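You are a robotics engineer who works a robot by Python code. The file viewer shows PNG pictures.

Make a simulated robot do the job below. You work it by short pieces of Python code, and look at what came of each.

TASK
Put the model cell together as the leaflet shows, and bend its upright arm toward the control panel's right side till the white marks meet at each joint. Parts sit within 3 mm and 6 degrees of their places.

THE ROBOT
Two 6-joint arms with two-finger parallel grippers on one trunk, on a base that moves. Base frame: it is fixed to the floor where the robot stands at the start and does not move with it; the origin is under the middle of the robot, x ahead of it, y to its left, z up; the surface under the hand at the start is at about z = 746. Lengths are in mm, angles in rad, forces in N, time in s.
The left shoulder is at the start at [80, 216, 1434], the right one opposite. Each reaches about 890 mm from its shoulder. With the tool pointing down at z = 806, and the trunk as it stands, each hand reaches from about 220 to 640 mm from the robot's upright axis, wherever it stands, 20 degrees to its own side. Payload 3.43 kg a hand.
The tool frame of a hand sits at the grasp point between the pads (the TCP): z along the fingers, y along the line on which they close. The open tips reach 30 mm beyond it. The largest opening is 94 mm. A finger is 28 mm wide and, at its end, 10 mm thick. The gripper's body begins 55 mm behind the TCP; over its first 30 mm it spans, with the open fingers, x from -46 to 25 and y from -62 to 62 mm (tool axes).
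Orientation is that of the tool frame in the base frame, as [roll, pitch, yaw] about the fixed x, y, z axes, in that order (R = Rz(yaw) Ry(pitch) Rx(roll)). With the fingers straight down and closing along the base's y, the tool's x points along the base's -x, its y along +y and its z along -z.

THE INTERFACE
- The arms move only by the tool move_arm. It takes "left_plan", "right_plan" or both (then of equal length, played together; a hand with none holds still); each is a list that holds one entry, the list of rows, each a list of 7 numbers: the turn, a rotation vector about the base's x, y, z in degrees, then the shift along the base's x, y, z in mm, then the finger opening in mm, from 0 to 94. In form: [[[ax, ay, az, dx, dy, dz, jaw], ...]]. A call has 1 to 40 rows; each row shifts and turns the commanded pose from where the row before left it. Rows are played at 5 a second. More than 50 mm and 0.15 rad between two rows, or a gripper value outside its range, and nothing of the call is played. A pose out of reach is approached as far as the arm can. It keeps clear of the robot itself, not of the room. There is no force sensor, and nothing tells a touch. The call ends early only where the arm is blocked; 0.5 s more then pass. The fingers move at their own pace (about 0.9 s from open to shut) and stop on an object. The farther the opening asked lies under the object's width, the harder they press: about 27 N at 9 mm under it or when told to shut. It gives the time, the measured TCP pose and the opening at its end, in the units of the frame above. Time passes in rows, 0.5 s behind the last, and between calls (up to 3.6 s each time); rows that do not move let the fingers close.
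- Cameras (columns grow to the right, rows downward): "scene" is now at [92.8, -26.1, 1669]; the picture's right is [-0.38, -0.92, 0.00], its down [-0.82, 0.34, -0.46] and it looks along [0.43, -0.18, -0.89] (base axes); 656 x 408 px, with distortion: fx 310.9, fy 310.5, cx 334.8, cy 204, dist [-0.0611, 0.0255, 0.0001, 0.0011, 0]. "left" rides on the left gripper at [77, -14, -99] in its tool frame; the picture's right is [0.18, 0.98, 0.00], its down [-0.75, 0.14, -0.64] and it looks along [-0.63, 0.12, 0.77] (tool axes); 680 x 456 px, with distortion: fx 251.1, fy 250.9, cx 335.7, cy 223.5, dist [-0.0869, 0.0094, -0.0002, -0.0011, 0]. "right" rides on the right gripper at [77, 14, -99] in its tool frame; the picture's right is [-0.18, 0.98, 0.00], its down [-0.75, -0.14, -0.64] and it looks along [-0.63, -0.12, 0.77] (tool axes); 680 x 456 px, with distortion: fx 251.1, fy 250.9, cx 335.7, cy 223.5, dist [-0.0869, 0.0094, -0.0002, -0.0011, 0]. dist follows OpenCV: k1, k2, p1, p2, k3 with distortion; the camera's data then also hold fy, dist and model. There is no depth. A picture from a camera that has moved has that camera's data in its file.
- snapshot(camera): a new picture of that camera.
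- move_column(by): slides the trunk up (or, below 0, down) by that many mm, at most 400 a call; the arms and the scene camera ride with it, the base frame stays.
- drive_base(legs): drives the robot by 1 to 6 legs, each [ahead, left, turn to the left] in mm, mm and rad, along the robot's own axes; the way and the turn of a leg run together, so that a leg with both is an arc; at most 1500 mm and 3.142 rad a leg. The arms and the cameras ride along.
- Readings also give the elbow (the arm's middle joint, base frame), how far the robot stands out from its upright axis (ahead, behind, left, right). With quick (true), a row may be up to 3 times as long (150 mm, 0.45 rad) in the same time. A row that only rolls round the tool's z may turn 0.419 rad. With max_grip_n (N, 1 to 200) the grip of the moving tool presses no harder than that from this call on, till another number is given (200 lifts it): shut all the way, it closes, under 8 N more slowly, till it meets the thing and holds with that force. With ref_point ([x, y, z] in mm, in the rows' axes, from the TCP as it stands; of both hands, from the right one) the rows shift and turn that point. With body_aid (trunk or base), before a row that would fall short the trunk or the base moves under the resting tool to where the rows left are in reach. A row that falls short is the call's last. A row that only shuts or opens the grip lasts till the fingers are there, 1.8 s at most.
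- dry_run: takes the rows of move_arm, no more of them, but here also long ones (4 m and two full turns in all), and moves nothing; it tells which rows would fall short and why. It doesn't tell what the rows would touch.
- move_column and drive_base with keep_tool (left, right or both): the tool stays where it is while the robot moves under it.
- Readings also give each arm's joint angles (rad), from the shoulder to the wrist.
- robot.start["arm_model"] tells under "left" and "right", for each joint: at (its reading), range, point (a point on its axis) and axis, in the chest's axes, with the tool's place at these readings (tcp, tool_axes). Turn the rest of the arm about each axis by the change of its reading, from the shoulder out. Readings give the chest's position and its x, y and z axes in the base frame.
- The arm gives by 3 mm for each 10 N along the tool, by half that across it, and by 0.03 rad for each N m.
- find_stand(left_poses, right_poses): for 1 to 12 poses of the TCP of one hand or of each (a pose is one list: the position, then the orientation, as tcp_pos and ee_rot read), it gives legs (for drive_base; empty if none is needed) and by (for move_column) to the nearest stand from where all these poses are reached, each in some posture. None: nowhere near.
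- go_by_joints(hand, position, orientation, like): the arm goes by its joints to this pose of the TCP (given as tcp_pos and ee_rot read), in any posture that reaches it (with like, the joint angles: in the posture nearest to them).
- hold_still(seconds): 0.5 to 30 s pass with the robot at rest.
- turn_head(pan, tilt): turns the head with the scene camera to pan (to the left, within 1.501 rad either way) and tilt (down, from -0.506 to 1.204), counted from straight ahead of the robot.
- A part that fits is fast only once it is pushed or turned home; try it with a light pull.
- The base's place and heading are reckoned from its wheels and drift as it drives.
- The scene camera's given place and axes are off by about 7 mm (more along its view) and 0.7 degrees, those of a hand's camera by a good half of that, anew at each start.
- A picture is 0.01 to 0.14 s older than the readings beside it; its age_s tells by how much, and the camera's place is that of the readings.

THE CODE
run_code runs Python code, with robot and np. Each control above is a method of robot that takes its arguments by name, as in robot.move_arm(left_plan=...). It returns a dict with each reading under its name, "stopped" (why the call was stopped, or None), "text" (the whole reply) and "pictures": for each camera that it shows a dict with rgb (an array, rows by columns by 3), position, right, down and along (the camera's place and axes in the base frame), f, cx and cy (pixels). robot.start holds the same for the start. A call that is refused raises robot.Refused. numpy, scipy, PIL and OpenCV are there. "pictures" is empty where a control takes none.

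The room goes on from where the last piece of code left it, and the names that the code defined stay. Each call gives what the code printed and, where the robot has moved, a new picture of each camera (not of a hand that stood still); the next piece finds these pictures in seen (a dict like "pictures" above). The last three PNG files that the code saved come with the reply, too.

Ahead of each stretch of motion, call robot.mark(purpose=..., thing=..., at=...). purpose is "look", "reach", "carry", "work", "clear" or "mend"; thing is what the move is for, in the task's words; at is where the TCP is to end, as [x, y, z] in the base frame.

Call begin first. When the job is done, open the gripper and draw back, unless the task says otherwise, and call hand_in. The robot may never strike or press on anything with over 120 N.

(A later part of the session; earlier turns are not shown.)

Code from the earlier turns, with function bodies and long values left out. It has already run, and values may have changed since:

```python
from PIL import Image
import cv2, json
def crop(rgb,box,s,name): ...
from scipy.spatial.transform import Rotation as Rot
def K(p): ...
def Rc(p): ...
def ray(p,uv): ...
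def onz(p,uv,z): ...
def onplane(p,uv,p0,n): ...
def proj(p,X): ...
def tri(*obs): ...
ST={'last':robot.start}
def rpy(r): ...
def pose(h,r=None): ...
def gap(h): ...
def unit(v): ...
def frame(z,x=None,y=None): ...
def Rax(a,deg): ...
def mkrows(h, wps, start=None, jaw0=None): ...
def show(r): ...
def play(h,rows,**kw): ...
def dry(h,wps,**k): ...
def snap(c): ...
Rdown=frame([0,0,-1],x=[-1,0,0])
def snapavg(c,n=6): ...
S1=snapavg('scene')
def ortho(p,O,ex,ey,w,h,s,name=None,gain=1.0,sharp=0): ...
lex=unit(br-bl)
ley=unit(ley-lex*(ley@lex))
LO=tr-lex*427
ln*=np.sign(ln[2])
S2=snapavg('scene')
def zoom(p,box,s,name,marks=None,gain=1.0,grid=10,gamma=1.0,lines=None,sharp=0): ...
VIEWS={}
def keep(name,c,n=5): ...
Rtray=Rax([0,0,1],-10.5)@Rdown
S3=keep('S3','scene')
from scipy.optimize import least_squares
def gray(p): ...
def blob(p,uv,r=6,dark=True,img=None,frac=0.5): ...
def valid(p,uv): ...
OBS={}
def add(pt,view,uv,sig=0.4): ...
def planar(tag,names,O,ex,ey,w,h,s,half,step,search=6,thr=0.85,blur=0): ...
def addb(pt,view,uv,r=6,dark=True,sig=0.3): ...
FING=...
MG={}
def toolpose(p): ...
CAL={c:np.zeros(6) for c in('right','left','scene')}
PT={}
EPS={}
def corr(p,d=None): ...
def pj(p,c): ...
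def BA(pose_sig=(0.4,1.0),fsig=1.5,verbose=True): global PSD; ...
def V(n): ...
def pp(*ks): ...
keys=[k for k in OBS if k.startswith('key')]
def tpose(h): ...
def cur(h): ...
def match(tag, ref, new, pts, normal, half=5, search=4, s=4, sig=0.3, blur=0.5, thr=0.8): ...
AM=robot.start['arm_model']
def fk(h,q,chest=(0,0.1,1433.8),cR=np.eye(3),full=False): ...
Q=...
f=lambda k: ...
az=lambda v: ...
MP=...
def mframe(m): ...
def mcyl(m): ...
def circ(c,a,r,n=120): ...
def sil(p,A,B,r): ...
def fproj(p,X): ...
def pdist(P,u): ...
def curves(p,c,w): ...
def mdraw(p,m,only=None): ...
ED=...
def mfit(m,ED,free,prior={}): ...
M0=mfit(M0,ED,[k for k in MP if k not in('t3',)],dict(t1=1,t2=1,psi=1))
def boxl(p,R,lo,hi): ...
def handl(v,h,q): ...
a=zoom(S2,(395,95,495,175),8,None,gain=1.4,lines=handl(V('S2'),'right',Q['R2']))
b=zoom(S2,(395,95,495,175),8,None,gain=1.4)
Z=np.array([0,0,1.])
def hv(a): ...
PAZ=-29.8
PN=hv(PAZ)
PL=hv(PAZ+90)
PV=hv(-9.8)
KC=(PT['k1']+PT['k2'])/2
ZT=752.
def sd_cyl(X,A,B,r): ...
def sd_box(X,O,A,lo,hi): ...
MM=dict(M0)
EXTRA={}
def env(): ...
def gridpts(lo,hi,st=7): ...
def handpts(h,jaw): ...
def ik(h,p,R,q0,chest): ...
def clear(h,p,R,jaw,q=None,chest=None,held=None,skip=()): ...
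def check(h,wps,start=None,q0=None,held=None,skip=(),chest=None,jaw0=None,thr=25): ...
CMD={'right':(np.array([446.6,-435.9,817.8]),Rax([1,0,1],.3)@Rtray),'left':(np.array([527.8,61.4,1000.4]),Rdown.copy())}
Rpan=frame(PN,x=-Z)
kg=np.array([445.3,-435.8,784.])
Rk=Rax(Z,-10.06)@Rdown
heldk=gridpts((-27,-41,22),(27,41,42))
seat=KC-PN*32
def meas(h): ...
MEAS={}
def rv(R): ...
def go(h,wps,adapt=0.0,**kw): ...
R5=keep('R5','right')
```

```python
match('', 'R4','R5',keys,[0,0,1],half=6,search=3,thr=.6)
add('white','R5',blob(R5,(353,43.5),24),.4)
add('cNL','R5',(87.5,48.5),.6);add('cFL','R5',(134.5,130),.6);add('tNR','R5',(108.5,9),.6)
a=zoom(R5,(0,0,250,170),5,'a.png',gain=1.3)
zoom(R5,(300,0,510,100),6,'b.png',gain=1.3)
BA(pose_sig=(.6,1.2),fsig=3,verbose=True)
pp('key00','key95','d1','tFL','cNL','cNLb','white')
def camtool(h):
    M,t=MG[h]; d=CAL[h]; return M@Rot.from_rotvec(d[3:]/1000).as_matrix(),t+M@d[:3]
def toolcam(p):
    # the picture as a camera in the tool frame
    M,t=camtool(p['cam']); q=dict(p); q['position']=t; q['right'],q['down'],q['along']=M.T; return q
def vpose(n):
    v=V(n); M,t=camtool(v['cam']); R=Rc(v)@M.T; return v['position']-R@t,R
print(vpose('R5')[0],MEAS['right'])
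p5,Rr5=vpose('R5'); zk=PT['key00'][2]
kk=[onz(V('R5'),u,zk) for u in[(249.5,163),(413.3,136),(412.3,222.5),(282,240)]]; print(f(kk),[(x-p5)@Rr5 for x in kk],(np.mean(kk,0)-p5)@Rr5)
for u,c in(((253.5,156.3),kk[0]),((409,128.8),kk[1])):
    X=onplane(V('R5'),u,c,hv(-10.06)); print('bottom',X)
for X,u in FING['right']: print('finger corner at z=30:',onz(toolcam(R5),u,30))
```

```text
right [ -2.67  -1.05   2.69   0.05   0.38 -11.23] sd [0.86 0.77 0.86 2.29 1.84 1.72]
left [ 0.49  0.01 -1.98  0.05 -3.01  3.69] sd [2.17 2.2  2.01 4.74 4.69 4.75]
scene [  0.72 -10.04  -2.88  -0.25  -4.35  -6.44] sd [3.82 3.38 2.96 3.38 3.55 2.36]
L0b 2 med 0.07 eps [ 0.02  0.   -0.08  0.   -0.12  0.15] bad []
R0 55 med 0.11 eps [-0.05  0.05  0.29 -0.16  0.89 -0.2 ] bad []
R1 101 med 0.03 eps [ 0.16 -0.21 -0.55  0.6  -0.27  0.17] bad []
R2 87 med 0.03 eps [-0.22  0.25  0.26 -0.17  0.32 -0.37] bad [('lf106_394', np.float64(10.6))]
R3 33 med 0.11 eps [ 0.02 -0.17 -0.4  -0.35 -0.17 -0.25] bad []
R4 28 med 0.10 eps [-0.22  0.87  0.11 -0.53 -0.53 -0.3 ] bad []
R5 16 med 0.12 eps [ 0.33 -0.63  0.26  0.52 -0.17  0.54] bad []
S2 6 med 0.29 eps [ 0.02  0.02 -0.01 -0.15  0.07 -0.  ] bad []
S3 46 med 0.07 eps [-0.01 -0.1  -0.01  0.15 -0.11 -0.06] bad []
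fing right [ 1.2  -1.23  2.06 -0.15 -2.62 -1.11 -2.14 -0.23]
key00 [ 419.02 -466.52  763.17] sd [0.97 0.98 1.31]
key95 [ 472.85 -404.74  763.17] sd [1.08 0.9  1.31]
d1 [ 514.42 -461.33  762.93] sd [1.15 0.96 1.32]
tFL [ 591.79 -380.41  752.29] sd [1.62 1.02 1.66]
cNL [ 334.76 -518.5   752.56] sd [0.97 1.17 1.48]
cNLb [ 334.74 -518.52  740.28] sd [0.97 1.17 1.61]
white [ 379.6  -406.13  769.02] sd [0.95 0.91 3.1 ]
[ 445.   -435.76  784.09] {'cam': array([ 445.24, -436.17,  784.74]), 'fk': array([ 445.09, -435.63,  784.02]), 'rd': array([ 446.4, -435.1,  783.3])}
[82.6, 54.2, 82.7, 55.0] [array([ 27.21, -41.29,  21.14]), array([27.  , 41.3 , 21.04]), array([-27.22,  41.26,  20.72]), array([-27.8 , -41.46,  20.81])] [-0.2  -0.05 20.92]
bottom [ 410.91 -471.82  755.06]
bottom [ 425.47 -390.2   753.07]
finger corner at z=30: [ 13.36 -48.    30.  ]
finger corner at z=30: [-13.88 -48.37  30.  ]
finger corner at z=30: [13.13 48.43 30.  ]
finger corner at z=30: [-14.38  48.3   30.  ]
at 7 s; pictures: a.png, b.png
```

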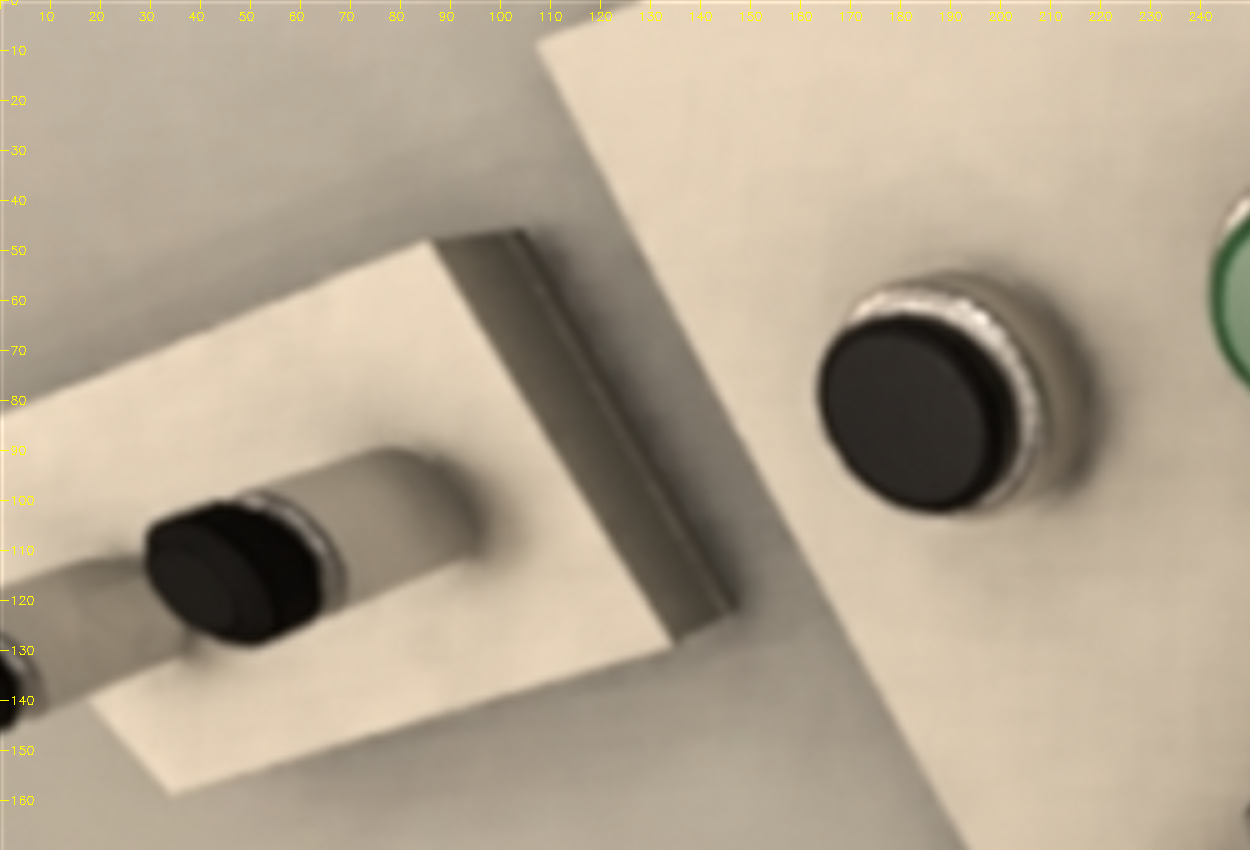

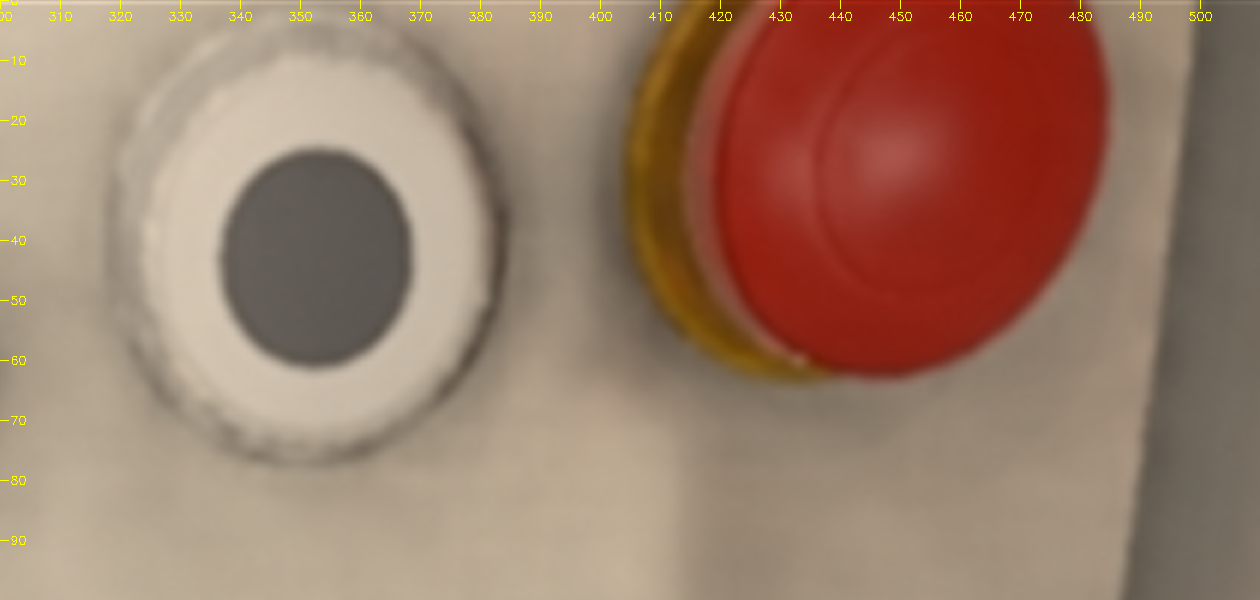

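```python
def grip(h,jaw,**kw):
    r=play(h,[[0,0,0,0,0,0,float(jaw)]],**kw); print('gap',gap(h),'t',r['time_s'],r['stopped']); return r
rows=[[0,0,0,0,0,1.2,94.],[0,0,0,0,0,0,68.]]
r=play('right',rows); CMD['right']=(CMD['right'][0]+[0,0,1.2],CMD['right'][1]); print(gap('right'),meas('right')[0],r['time_s'])
R6=keep('R6','right')
robot.mark(purpose='carry',thing='keypad',at=seat.tolist())
r=go('right',[(CMD['right'][0]+[0,0,14],None,68,7),(CMD['right'][0]+[0,0,40],None,68,26)])
R7=keep('R7','right')
a=zoom(R6,(220,110,470,270),5,None,gain=1.8);b=zoom(R7,(220,70,470,270),5,None,gain=1.8); Image.fromarray(np.vstack([a,b])).save('a.png')
```

```text
83.2 [ 445.29 -437.02  785.62] 7.8
right at [ 445.7  -435.91  827.09] err [ 0.4  -0.11  1.39] rot err [0.   0.3  0.08] gap 83.1 q [0.541, 0.215, 0.0, 1.297, -0.003, -1.517, -0.365] t 8.9 chest z 1433.8
at 9 s; pictures: scene, right, a.png
```

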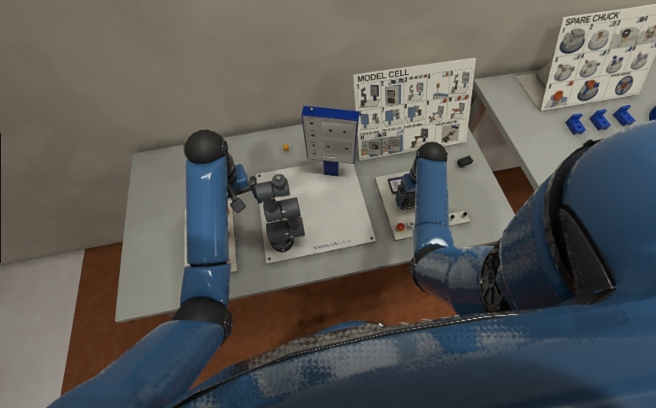

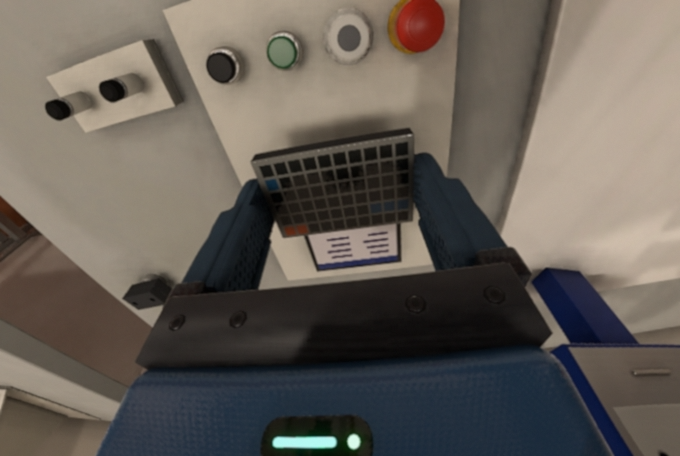

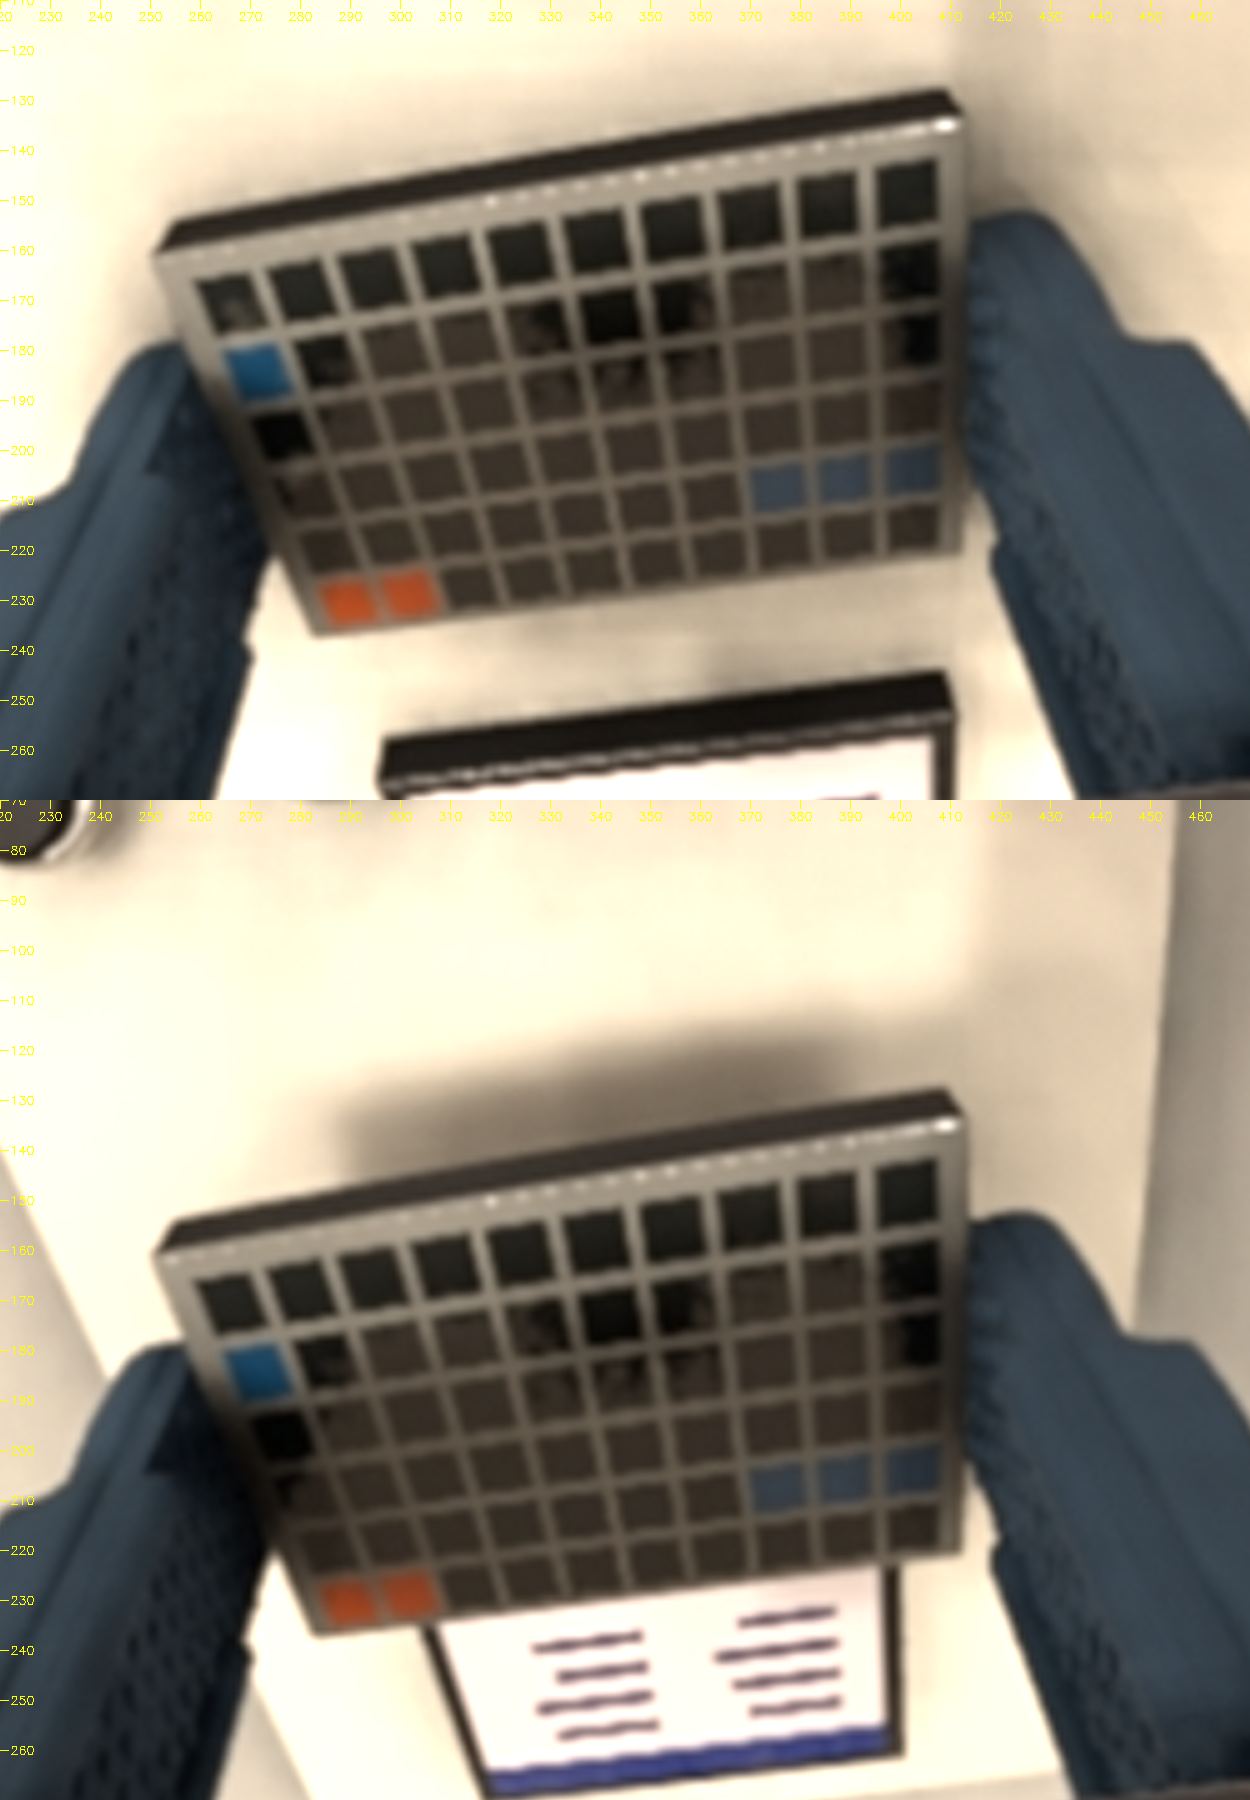

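```python
wp=[(seat-PN*98-PL*40,Rpan,68)]
check('right',wp,held=heldk,jaw0=83); dry('right',wp,start=CMD['right'])
r=go('right',wp)
R8=keep('R8','right'); S8=keep('S8','scene')
zoom(R8,(240,0,560,240),5,'a.png',gain=1.4,marks=proj(corr(R8),[PT[k] for k in('k1','k2','h3','h4')]));
```

```text
12 rows; max dq/row 0.42; limit margin 0.54; q end [-0.34 -0.14  0.    1.34 -1.87 -0.92  2.04] 
  near: []
every row is in reach
right at [ 510.48 -228.27  919.64] err [ 0.66 -1.46 -1.02] rot err [0.11 0.07 0.03] gap 83.1 q [-0.34, -0.141, 0.0, 1.344, -1.869, -0.916, 2.044] t 11.6 chest z 1432.5
at 12 s; pictures: scene, right, a.png
```

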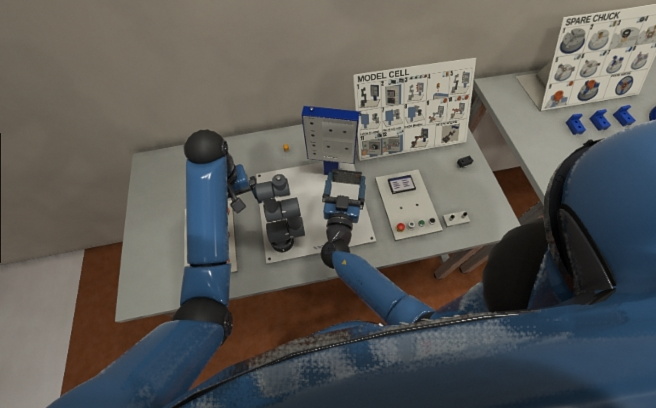

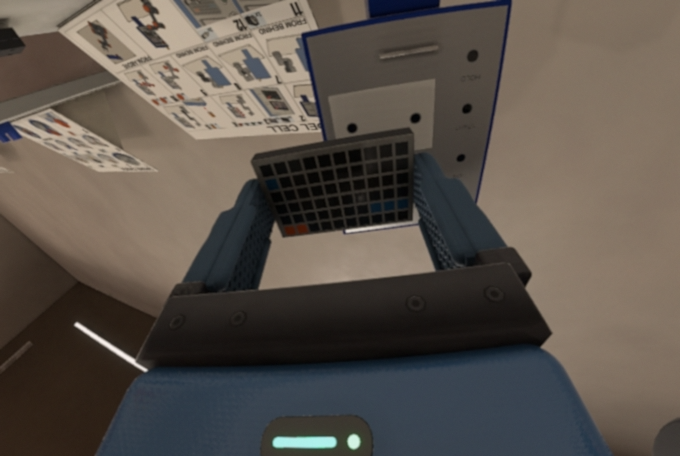

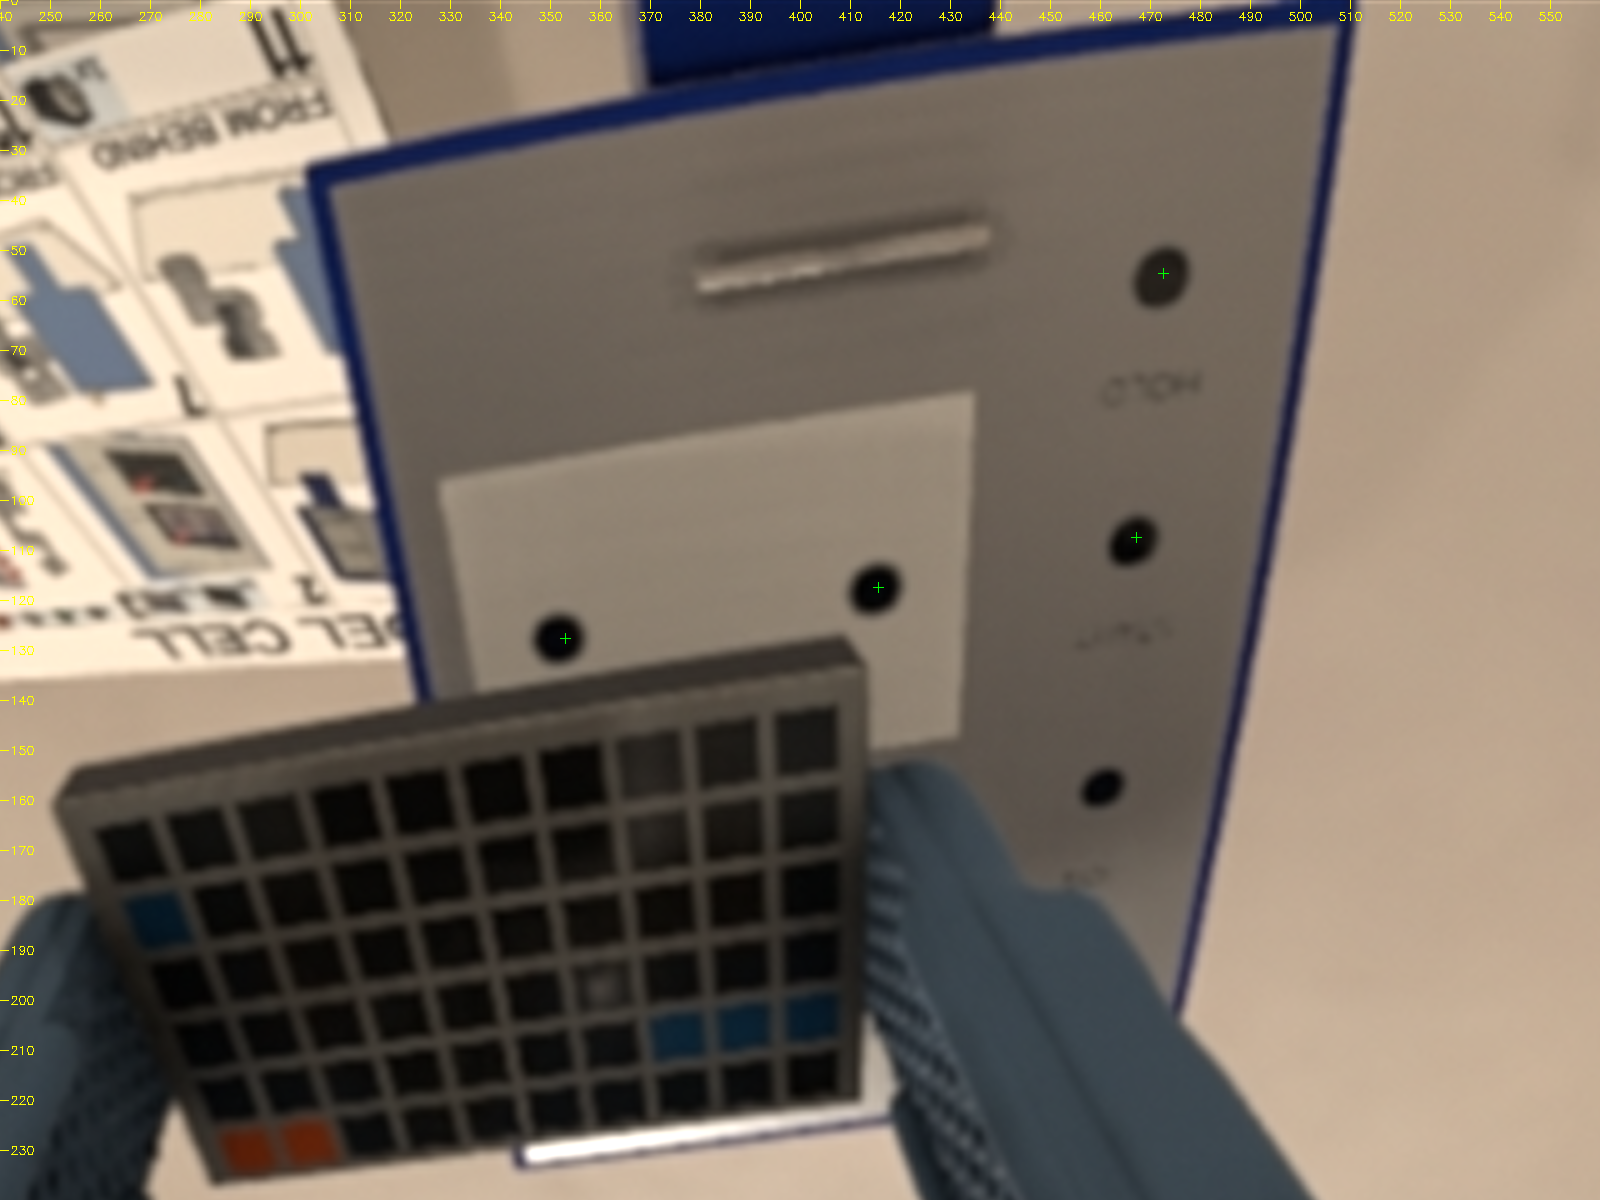

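```python
for k,u in dict(k2=(351.7,127.6),k1=(415,117.7),h4=(472.2,55.5),h3=(466.6,108.2),h2=(460.4,157.4)).items(): addb(k,'R8',u,9,sig=.2)
for k,d in dict(kpBR={'R8':(327.7,96)},kpBL={'R8':(435,78),'R3':(625,328.5)},kpTL={'R8':(432,147.3)},kpTR={'R3':(600.3,403.6)},gBR={'R8':(305.7,37.5)},gBL={'R8':(507,5),'R3':(625.3,293)}).items():
    for v,u in d.items(): add(k,v,u,.5)
def lfmatch(new,ref='R1',tag='lf',mask=None,half=11,blur=1.0,search=6):
    ks=[]
    for k in OBS:
        if k.startswith(tag) and ref in OBS[k] and k in PT:
            P4=[PT[k]+lex*a*half*1.2+ley*b*half*1.2 for a in(-1,0,1) for b in(-1,0,1)]; u=proj(V(new),P4)
            if ((PT[k]-V(new)['position'])@V(new)['along'])>0.55*np.linalg.norm(PT[k]-V(new)['position']) and valid(VIEWS[new],u).all() and (mask is None or all(mask(x) for x in u)): ks.append(k)
    match('',ref,new,ks,ln,half=half,search=search,s=2,blur=blur,sig=.4,thr=.85); print('leaflet pts',len(ks))
lfmatch('R8',mask=lambda u:u[0]<300 and u[1]<140)
for nm in('h1','h2','h3','h4','s1','s2','k1','k2','pFL','pNL','pNR'): addb(nm,'S8',OBS[nm]['S3'][0],3.5)
for k in('tFL','tFR','tNR','green','black','white'): pass
BA(pose_sig=(.6,1.2),fsig=3)
pp('key00','k1','k2','h1','h2','h3','h4','kpBL','gBL')
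KC=(PT['k1']+PT['k2'])/2; print('az',az(PT['k1']-PT['k2'])-90,az(PT['h3']-PT['k2'])-90,az(PT['pFL']-PT['pNL']),np.linalg.norm(PT['k1']-PT['k2']))
def pc(v,u,off=0):
    X=onplane(V(v),u,KC+PN*off,PN); return np.array([(X-KC)@PL,X[2]-KC[2]])
for k in('kpBR','kpBL','kpTL','gBR','gBL','k1','k2','h2','h3','h4'): print(k,pc('R8',OBS[k]['R8'][0]))
print('kpTR',pc('R3',OBS['kpTR']['R3'][0]))
zoom(S8,(370,160,450,245),12,'b.png',marks=proj(V('S8'),[np.array([445.2,-435.8,752.3])+hv(80)*s*28 for s in(-1,1)]+[PT['tFL'],PT['tFR'],PT['tNR'],PT['white']]));
```

```text
no lf466_214 0.8126241
no lf538_214 0.8217932
no lf430_286 0.84808815
no lf502_358 0.74355745
no lf682_394 0.6132406
no lf754_394 0.84180427
leaflet pts 64
right [ -2.89  -1.17   2.89  -1.75   2.46 -12.57] sd [0.83 0.45 0.54 1.84 1.24 1.02]
left [ 0.16 -0.27 -3.28  0.61 -3.61  3.15] sd [2.   2.15 1.68 4.66 4.43 4.33]
scene [  2.04 -10.    -1.86  -0.11  -5.16  -8.33] sd [3.02 2.88 2.33 2.95 3.   1.83]
L0b 2 med 0.08 eps [ 0.01 -0.01 -0.13  0.02 -0.14  0.13] bad []
R0 55 med 0.12 eps [-0.2  -0.18  0.19  0.14  0.34 -0.29] bad []
R1 101 med 0.05 eps [ 0.4  -0.49 -0.42  0.74 -0.01  0.55] bad []
R2 87 med 0.05 eps [ 0.01  0.4   0.37 -0.32  0.58 -0.11] bad [('lf106_394', np.float64(11.2))]
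R3 35 med 0.13 eps [-0.27 -0.19 -0.4  -0.39 -0.05  0.1 ] bad []
R4 28 med 0.11 eps [-0.38  0.98  0.14 -0.62 -0.65 -0.23] bad []
R5 16 med 0.13 eps [ 0.19 -0.45  0.32  0.48 -0.29  0.52] bad []
R8 65 med 0.11 eps [ 0.28  0.16 -0.19 -0.24  0.26 -1.01] bad []
S2 6 med 0.27 eps [-0.    0.04 -0.01 -0.23 -0.01  0.02] bad []
S3 49 med 0.07 eps [ 0.   -0.05 -0.01  0.07 -0.06  0.03] bad []
S8 11 med 0.06 eps [ 0.02 -0.06 -0.    0.16  0.02 -0.13] bad []
fing right [ 0.95 -1.68  1.79 -0.51 -2.51 -1.3  -2.17 -0.38]
key00 [ 419.4  -466.77  763.23] sd [0.66 0.89 0.97]
k1 [ 655.26 -232.67  921.3 ] sd [0.65 0.83 0.56]
k2 [ 627.31 -281.34  921.3 ] sd [0.61 0.83 0.56]
h1 [ 677.67 -193.5  1017.46] sd [0.63 0.84 0.64]
h2 [ 677.67 -193.5   966.59] sd [0.63 0.84 0.65]
h3 [ 677.67 -193.51  919.35] sd [0.63 0.84 0.6 ]
h4 [ 677.67 -193.49  878.26] sd [0.63 0.84 0.58]
kpBL [ 662.89 -218.42  891.12] sd [0.93 0.88 0.63]
gBL [ 689.58 -173.89  847.11] sd [1.37 0.91 0.67]
az -29.87269677924766 -29.826828887048336 -9.795608365323298 56.12364518657384
kpBR [-44.09 -30.07]
kpBL [ 44.3  -30.17]
kpTL [44.43 30.29]
gBR [-52.14 -74.1 ]
gBL [ 96.04 -73.94]
k1 [28.05 -0.02]
k2 [-28.15  -0.11]
h2 [73.15 45.24]
h3 [73.15 -1.88]
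h4 [ 73.28 -43.01]
kpTR [-44.11  30.19]
at 12 s; pictures: b.png
```

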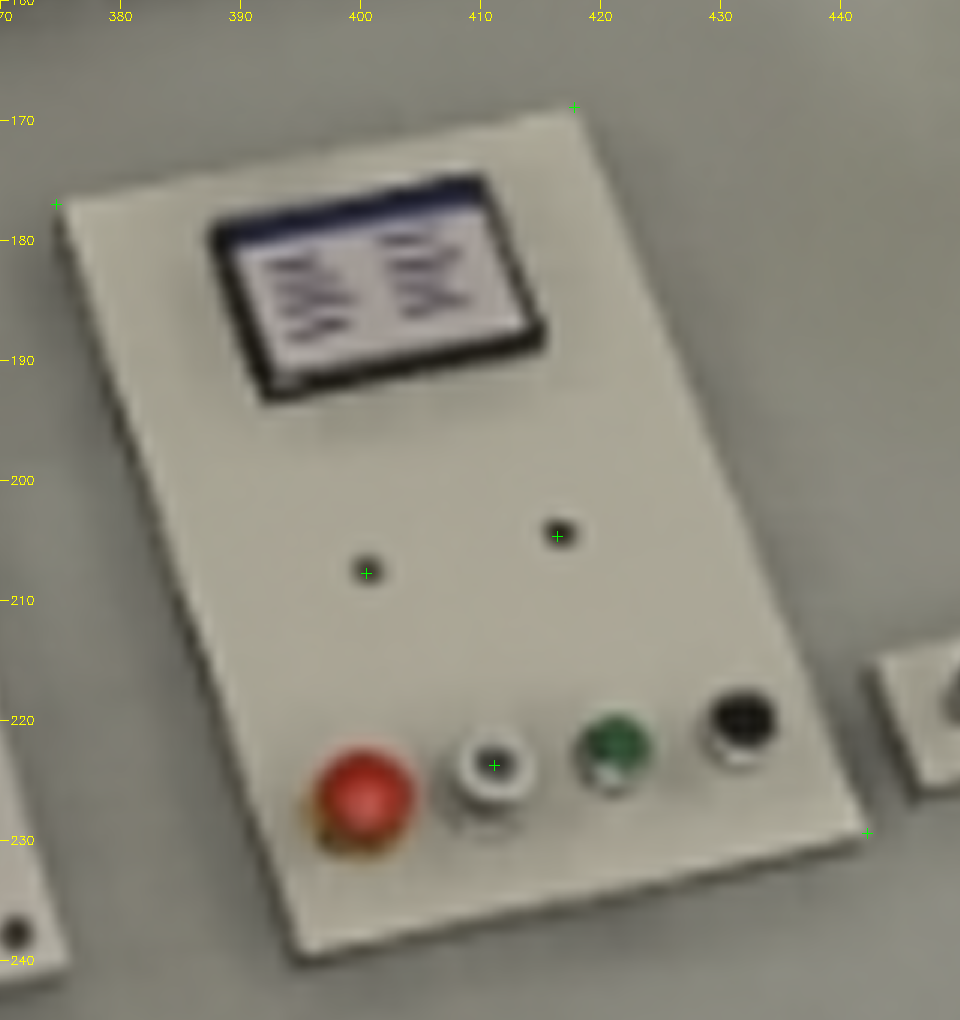

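```python
tc=toolcam(R8)
for zt in(21,22,23,24):
    kk=[onz(tc,u,zt) for u in[(250.3,160.7),(412.7,132.7),(412,219.7),(282.5,236.7)]]
    b=[onplane(tc,u,c,np.array([1.,0,0])) for u,c in(((254.8,153.6),kk[0]),((409,127),kk[1]))]
    print(zt,f(kk),np.mean(kk,0),'yaw',az(kk[1]-kk[0]+kk[2]-kk[3])-90,'back',b)
# keys in the tool frame, by rigid fit
def kmatch(ref,new,refpose,zs=23.):
    a=toolcam(VIEWS[ref]);b=toolcam(VIEWS[new]); out={}
    for k in keys:
        X=onz(a,OBS[k][ref][0],zs); half=6;L=8;s=4;ex=np.array([1.,0,0]);ey=np.array([0,1.,0])
        A=ortho(a,X-(ex+ey)*half,ex,ey,2*half+.26,2*half+.26,s).astype(np.float32).mean(2);B=ortho(b,X-(ex+ey)*L,ex,ey,2*L+.26,2*L+.26,s).astype(np.float32).mean(2)
        c=cv2.matchTemplate(cv2.GaussianBlur(B,(0,0),2),cv2.GaussianBlur(A,(0,0),2),cv2.TM_CCOEFF_NORMED); j,i=np.unravel_index(c.argmax(),c.shape)
        if min(i,j)==0 or max(i,j)==c.shape[0]-1: continue
        dx=.5*(c[j,i-1]-c[j,i+1])/(c[j,i-1]-2*c[j,i]+c[j,i+1]); dy=.5*(c[j-1,i]-c[j+1,i])/(c[j-1,i]-2*c[j,i]+c[j+1,i])
        out[k]=proj(b,X+ex*((i+dx)/s-2)+ey*((j+dy)/s-2))[0]
    return out
ku_=kmatch('R5','R7',None)
def rigid(cam,X,U,p0,R0_):
    X=np.array(X);U=np.array(U)
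    res=lambda x:(fproj(cam,X@(Rot.from_rotvec(x[3:]/1000).as_matrix()@R0_).T+p0+x[:3])-U).ravel()
    s=least_squares(res,np.zeros(6),loss='soft_l1',f_scale=.4); return p0+s.x[:3],Rot.from_rotvec(s.x[3:]/1000).as_matrix()@R0_,np.sqrt(np.mean(s.fun**2))
kcen=(PT['key00']+PT['key95']+PT['key05']+PT['key90'])/4
print('pitch',np.linalg.norm(PT['key00']-PT['key90'])/9,np.linalg.norm(PT['key00']-PT['key05'])/5,'keys centre',kcen,az(PT['key90']-PT['key00']+PT['key95']-PT['key05'])-90)
X=[(PT[k]-kcen)@Rk for k in ku_]; p_,R_,e=rigid(toolcam(R7),X,list(ku_.values()),np.array([0,0,23.]),np.eye(3)); print('keys centre in tool',p_,rv(R_),e)
print('tray holes',[onz(V('S8'),blob(S8,u,3.5),PT['tFL'][2]) for u in((400.6,207.4),(416.7,204.4))])
ortho(toolcam(R8),np.array([35,-50,22.5]),np.array([0,1.,0]),np.array([-1.,0,0]),100,70,12,'a.png',gain=2);
```

```text
21 [81.2, 53.9, 81.4, 53.6] [ 1.47  0.38 21.  ] yaw -0.2275462429638111 back [array([ 28.13, -40.2 ,  29.46]), array([28.59, 40.94, 28.93])]
22 [81.9, 54.4, 82.1, 54.1] [ 0.83  0.27 22.  ] yaw -0.2275462429638111 back [array([ 27.72, -40.65,  30.53]), array([28.19, 41.18, 30.  ])]
23 [82.6, 54.8, 82.8, 54.6] [ 0.19  0.16 23.  ] yaw -0.2275462429638111 back [array([ 27.31, -41.11,  31.6 ]), array([27.78, 41.42, 31.07])]
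24 [83.3, 55.3, 83.5, 55.0] [-0.45  0.05 24.  ] yaw -0.2275462429638111 back [array([ 26.9 , -41.56,  32.67]), array([27.37, 41.66, 32.14])]
pitch 7.7984558504341726 8.489776820965776 keys centre [ 446.16 -435.96  763.23] -9.631324868530825
keys centre in tool [-0.88  0.53 22.48] [ 0.01 -0.13  0.13] 0.13645288205610437
tray holes [array([ 450.8 , -409.14,  752.45]), array([ 440.76, -464.54,  752.45])]
at 12 s; pictures: a.png
```

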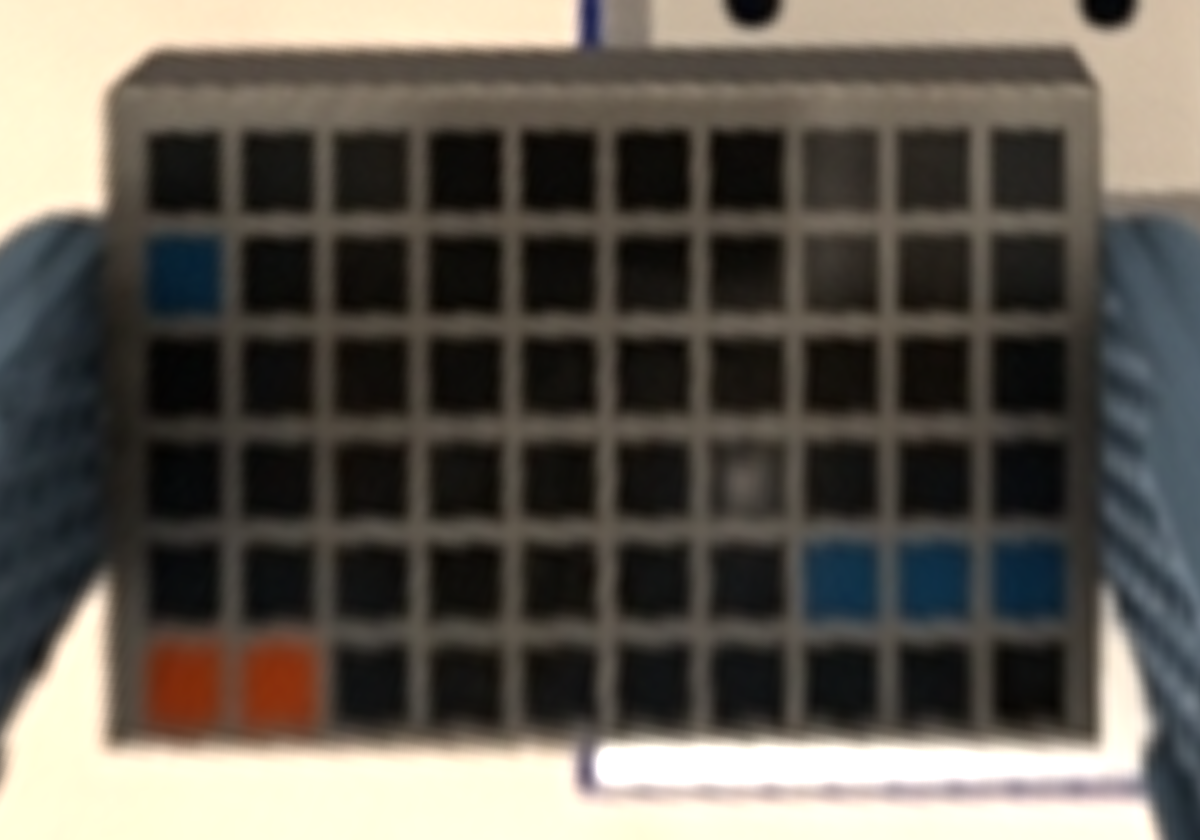

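```python
PAZ=-29.83; PN=hv(PAZ); PL=hv(PAZ+90); Rpan=frame(PN,x=-Z)
PF=np.array([PN,PL,Z])
def resync(h,n,k=1.0):
    p,R=vpose(n); pc_,Rc_=CMD[h]; print('true-cmd',PF@(p-pc_),rv(R@Rc_.T))
    CMD[h]=(pc_+(p-pc_)*k,Rot.from_rotvec(np.radians(rv(R@Rc_.T))*k).as_matrix()@Rc_)
resync('right','R8',.8)
pin=np.array([-.45,.2,32.5]); seat=KC-Rpan@pin
wp=[(seat-PN*35-PL*5,Rpan,68),(seat-PN*15,Rpan,68,10)]
check('right',wp,held=heldk,jaw0=83)
r=go('right',wp)
R9=keep('R9','right')
zoom(R9,(200,0,560,240),4.5,'a.png',gain=1.4,marks=proj(corr(R9),[PT[k] for k in('kpBL','gBL','h3','h4')]));
```

```text
true-cmd [ 0.3  -1.49 -1.07] [0.01 0.12 0.02]
5 rows; max dq/row 0.11; limit margin 0.90; q end [-0.24  0.1   0.    1.09 -1.95 -0.84  2.11] 
  near: [((5.5, 4), ('held', 'panel')), ((17.5, 4), ('finger', 'panel'))]
right at [ 601.54 -233.46  921.15] err [1.56 0.09 0.31] rot err [0.12 0.17 0.1 ] gap 83.1 q [-0.239, 0.101, 0.0, 1.082, -1.946, -0.833, 2.105] t 13.2 chest z 1432.5
at 13 s; pictures: scene, right, a.png
```

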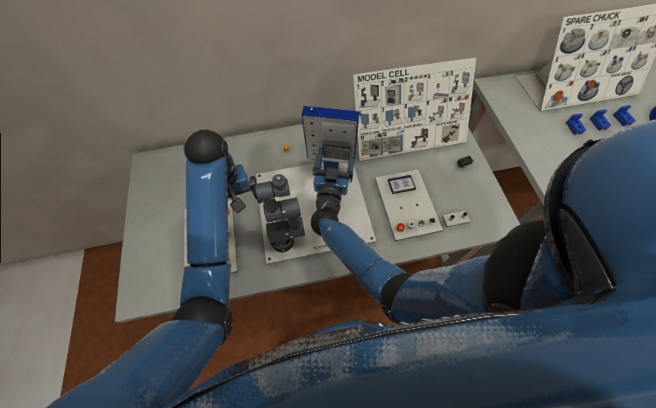

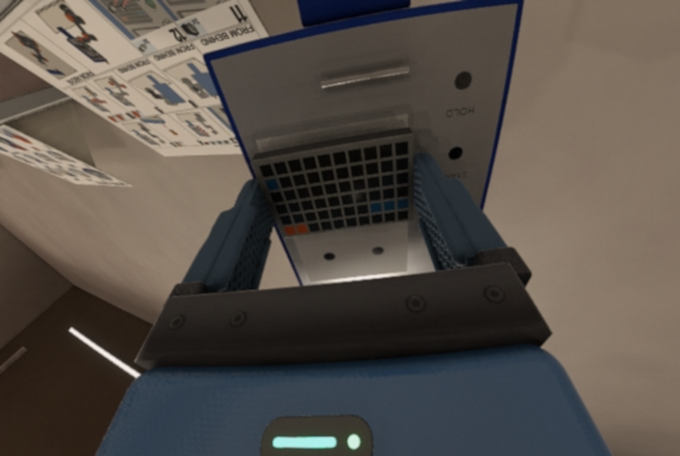

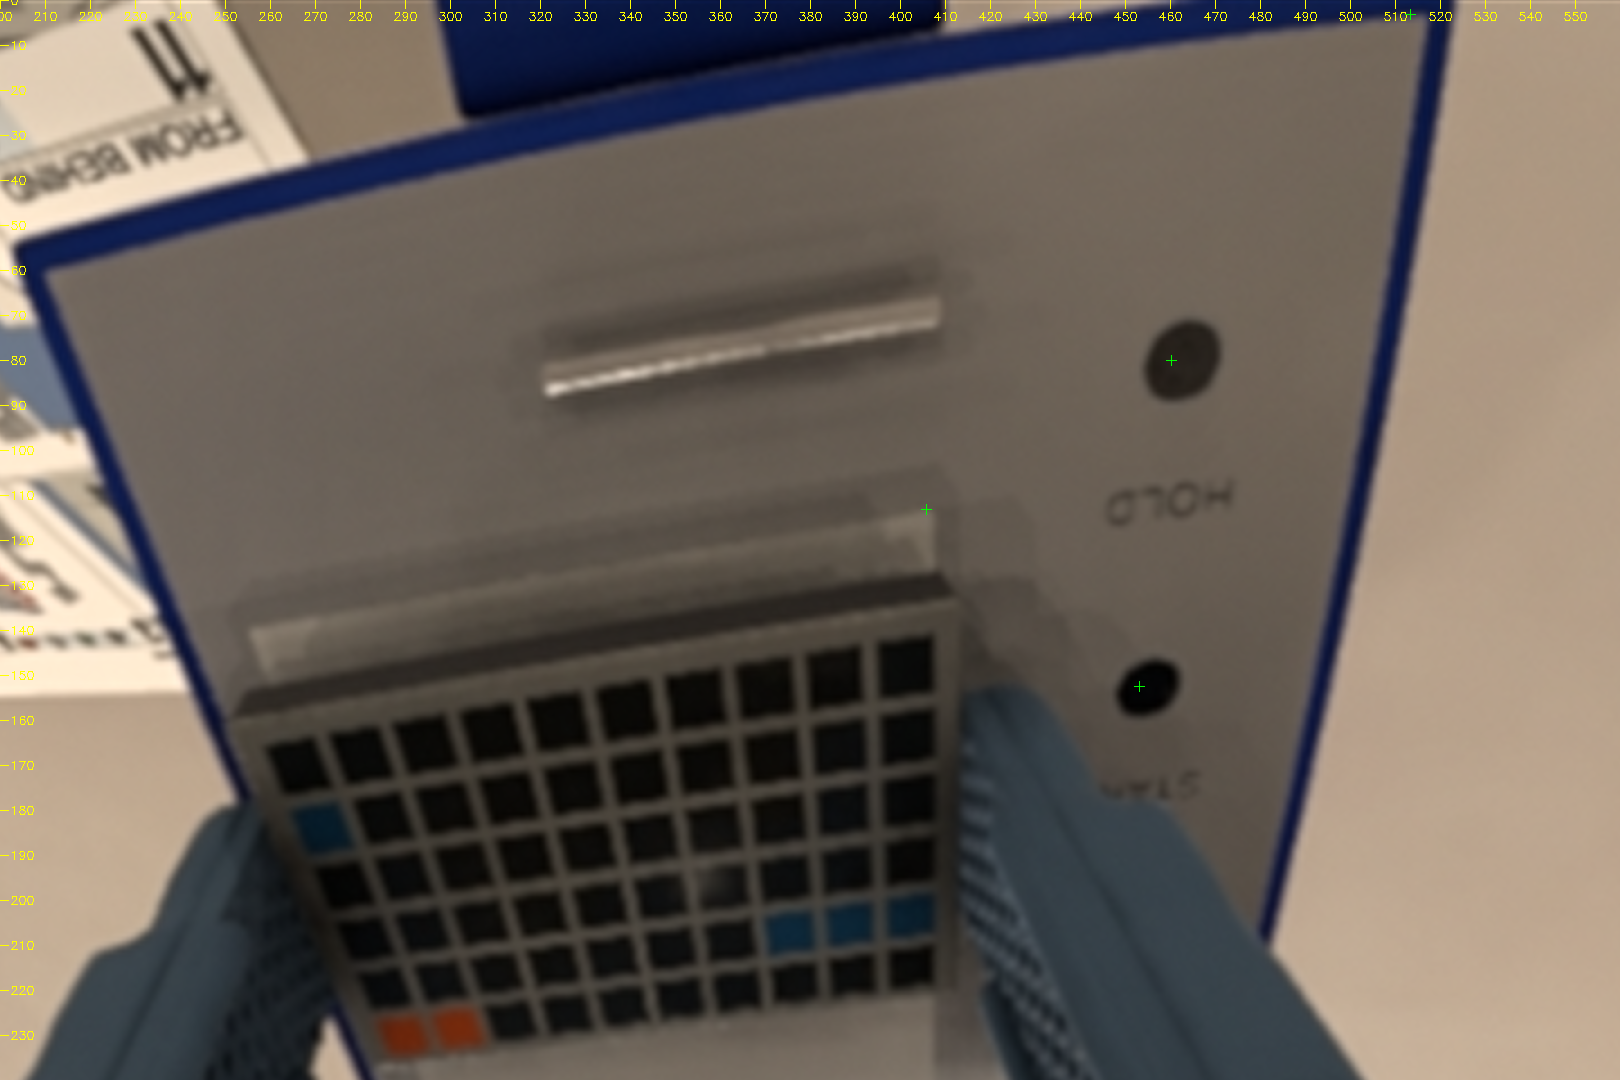

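```python
addb('h4','R9',(462.8,80),13,sig=.2);addb('h3','R9',(455,152.8),11,sig=.2);addb('s2','R9',(329.5,256),8,sig=.3);addb('s1','R9',(377.8,250.5),9,sig=.3)
for k,u in dict(kpBR=(255,139.8),kpBL=(407.6,112.6),gBR=(209.3,60),gBL=(517.3,3.6)).items(): add(k,'R9',u,.4)
lfmatch('R9',mask=lambda u:u[0]<200+(u[1]-55)*0.35 and u[1]<152)
BA(pose_sig=(.6,1.2),fsig=3,verbose=False)
pp('k1','k2','s1','s2','h3','h4')
def repan():
    global KC,PN,PL,PF,Rpan,PAZ
    KC=(PT['k1']+PT['k2'])/2; PAZ=(az(PT['h3']-PT['k2'])-90)*.7+.3*(az(PT['pFL']-PT['pNL'])-20); PN=hv(PAZ); PL=hv(PAZ+90); Rpan=frame(PN,x=-Z); PF=np.array([PN,PL,Z]); print('panel az',PAZ,KC)
repan()
p,R=vpose('R9'); print('pin centre - holes (n,l,z)',PF@(p+R@pin-KC),'rot',PF@rv(R@Rpan.T),'eps',EPS['R9'],EPS['R8']); print({k:PF@(v+R@pin-KC) for k,v in MEAS['right'].items()})
print('s',PF@(PT['s1']-KC),PF@(PT['s2']-KC))
```

```text
no lf466_214 0.83100444
no lf538_214 0.8391588
no lf502_286 0.84915566
no lf502_358 0.73637545
no lf682_394 0.57466376
no lf754_394 0.8442777
leaflet pts 58
right [ -2.95  -1.36   2.94  -2.     2.72 -13.12] sd [0.82 0.42 0.48 1.78 1.13 0.9 ]
left [ 0.46 -0.38 -3.43  0.82 -2.94  2.99] sd [1.98 2.14 1.65 4.65 4.4  4.3 ]
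scene [ 2.31 -9.27 -2.54  0.28 -5.58 -8.89] sd [2.7  2.79 2.21 2.88 2.71 1.77]
k1 [ 655.28 -232.33  921.11] sd [0.58 0.8  0.49]
k2 [ 627.34 -281.05  921.11] sd [0.54 0.81 0.49]
s1 [ 651.45 -239.22  995.74] sd [0.63 0.85 0.7 ]
s2 [ 631.14 -274.03  995.74] sd [0.6  0.88 0.7 ]
h3 [ 677.63 -193.14  919.19] sd [0.55 0.8  0.53]
h4 [ 677.63 -193.11  878.04] sd [0.55 0.8  0.5 ]
panel az -29.76796843178908 [ 641.31 -256.69  921.11]
pin centre - holes (n,l,z) [-14.15   0.3    0.35] rot [-0.03  0.2   0.03] eps [-0.46 -0.29  0.38 -0.29 -0.25 -0.76] [ 0.49  0.33 -0.57  0.1   0.4  -0.46]
{'cam': array([-14.61,   0.79,   0.39]), 'fk': array([-12.15,   0.09,   0.02]), 'rd': array([-12.82,   0.89,   0.73])}
s [ 0.13 20.2  74.63] [ -0.22 -20.1   74.63]
at 13 s; pictures: none, as the robot has not moved
```

```python
def nudge(h,d,step=3,R=None,jaw=None,**kw):
    return go(h,[(CMD[h][0]+np.array(d),R,jaw,step)],**kw)
def pnp(name,pts,prior=(1.0,2.0)):
    # pose of one view against the fixed map; pts: {name or xyz: uv}
    p=VIEWS[name]; X=np.array([PT[k] if isinstance(k,str) else k for k in pts]); U=np.array(list(pts.values()),float)
    res=lambda e:np.r_[(fproj(corr(p,CAL[p['cam']]+e),X)-U).ravel()/.35,e/np.repeat(prior,3)]
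    s=least_squares(res,np.zeros(6),loss='soft_l1'); EPS[name]=s.x; print('pnp rms px %.2f'%(np.sqrt(np.mean(s.fun[:-6]**2))*.35),'eps',s.x); return vpose(name)
def holes(name,ks,r=None):
    out={}
    for k in ks:
        u=proj(corr(VIEWS[name]),PT[k])[0]; D=(PT[k]-VIEWS[name]['position'])@VIEWS[name]['along']
        out[k]=blob(VIEWS[name],u,r or 4.4*251/D*1.7)
    return out
r=nudge('right',PN*9-PL*.3-Z*.3)
R10=keep('R10','right',3)
p,R=pnp('R10',holes('R10',['h3','h4','s1','s2'])); print('pin centre - holes (n,l,z)',PF@(p+R@pin-KC),'rot',PF@rv(R@Rpan.T))
zoom(R10,(200,60,500,280),5,'a.png',gain=1.8,marks=proj(toolcam(R10),kk));
```

```text
right at [ 608.44 -237.46  921.09] err [0.79 0.83 0.54] rot err [0.13 0.11 0.12] gap 83.1 q [-0.222, 0.119, 0.0, 1.058, -1.965, -0.819, 2.124] t 14.3 chest z 1434.2
pnp rms px 0.04 eps [-0.5   1.23  0.48 -0.45 -0.45  0.32]
pin centre - holes (n,l,z) [-6.7  -0.31  0.26] rot [0.03 0.14 0.03]
at 14 s; pictures: scene, right, a.png
```

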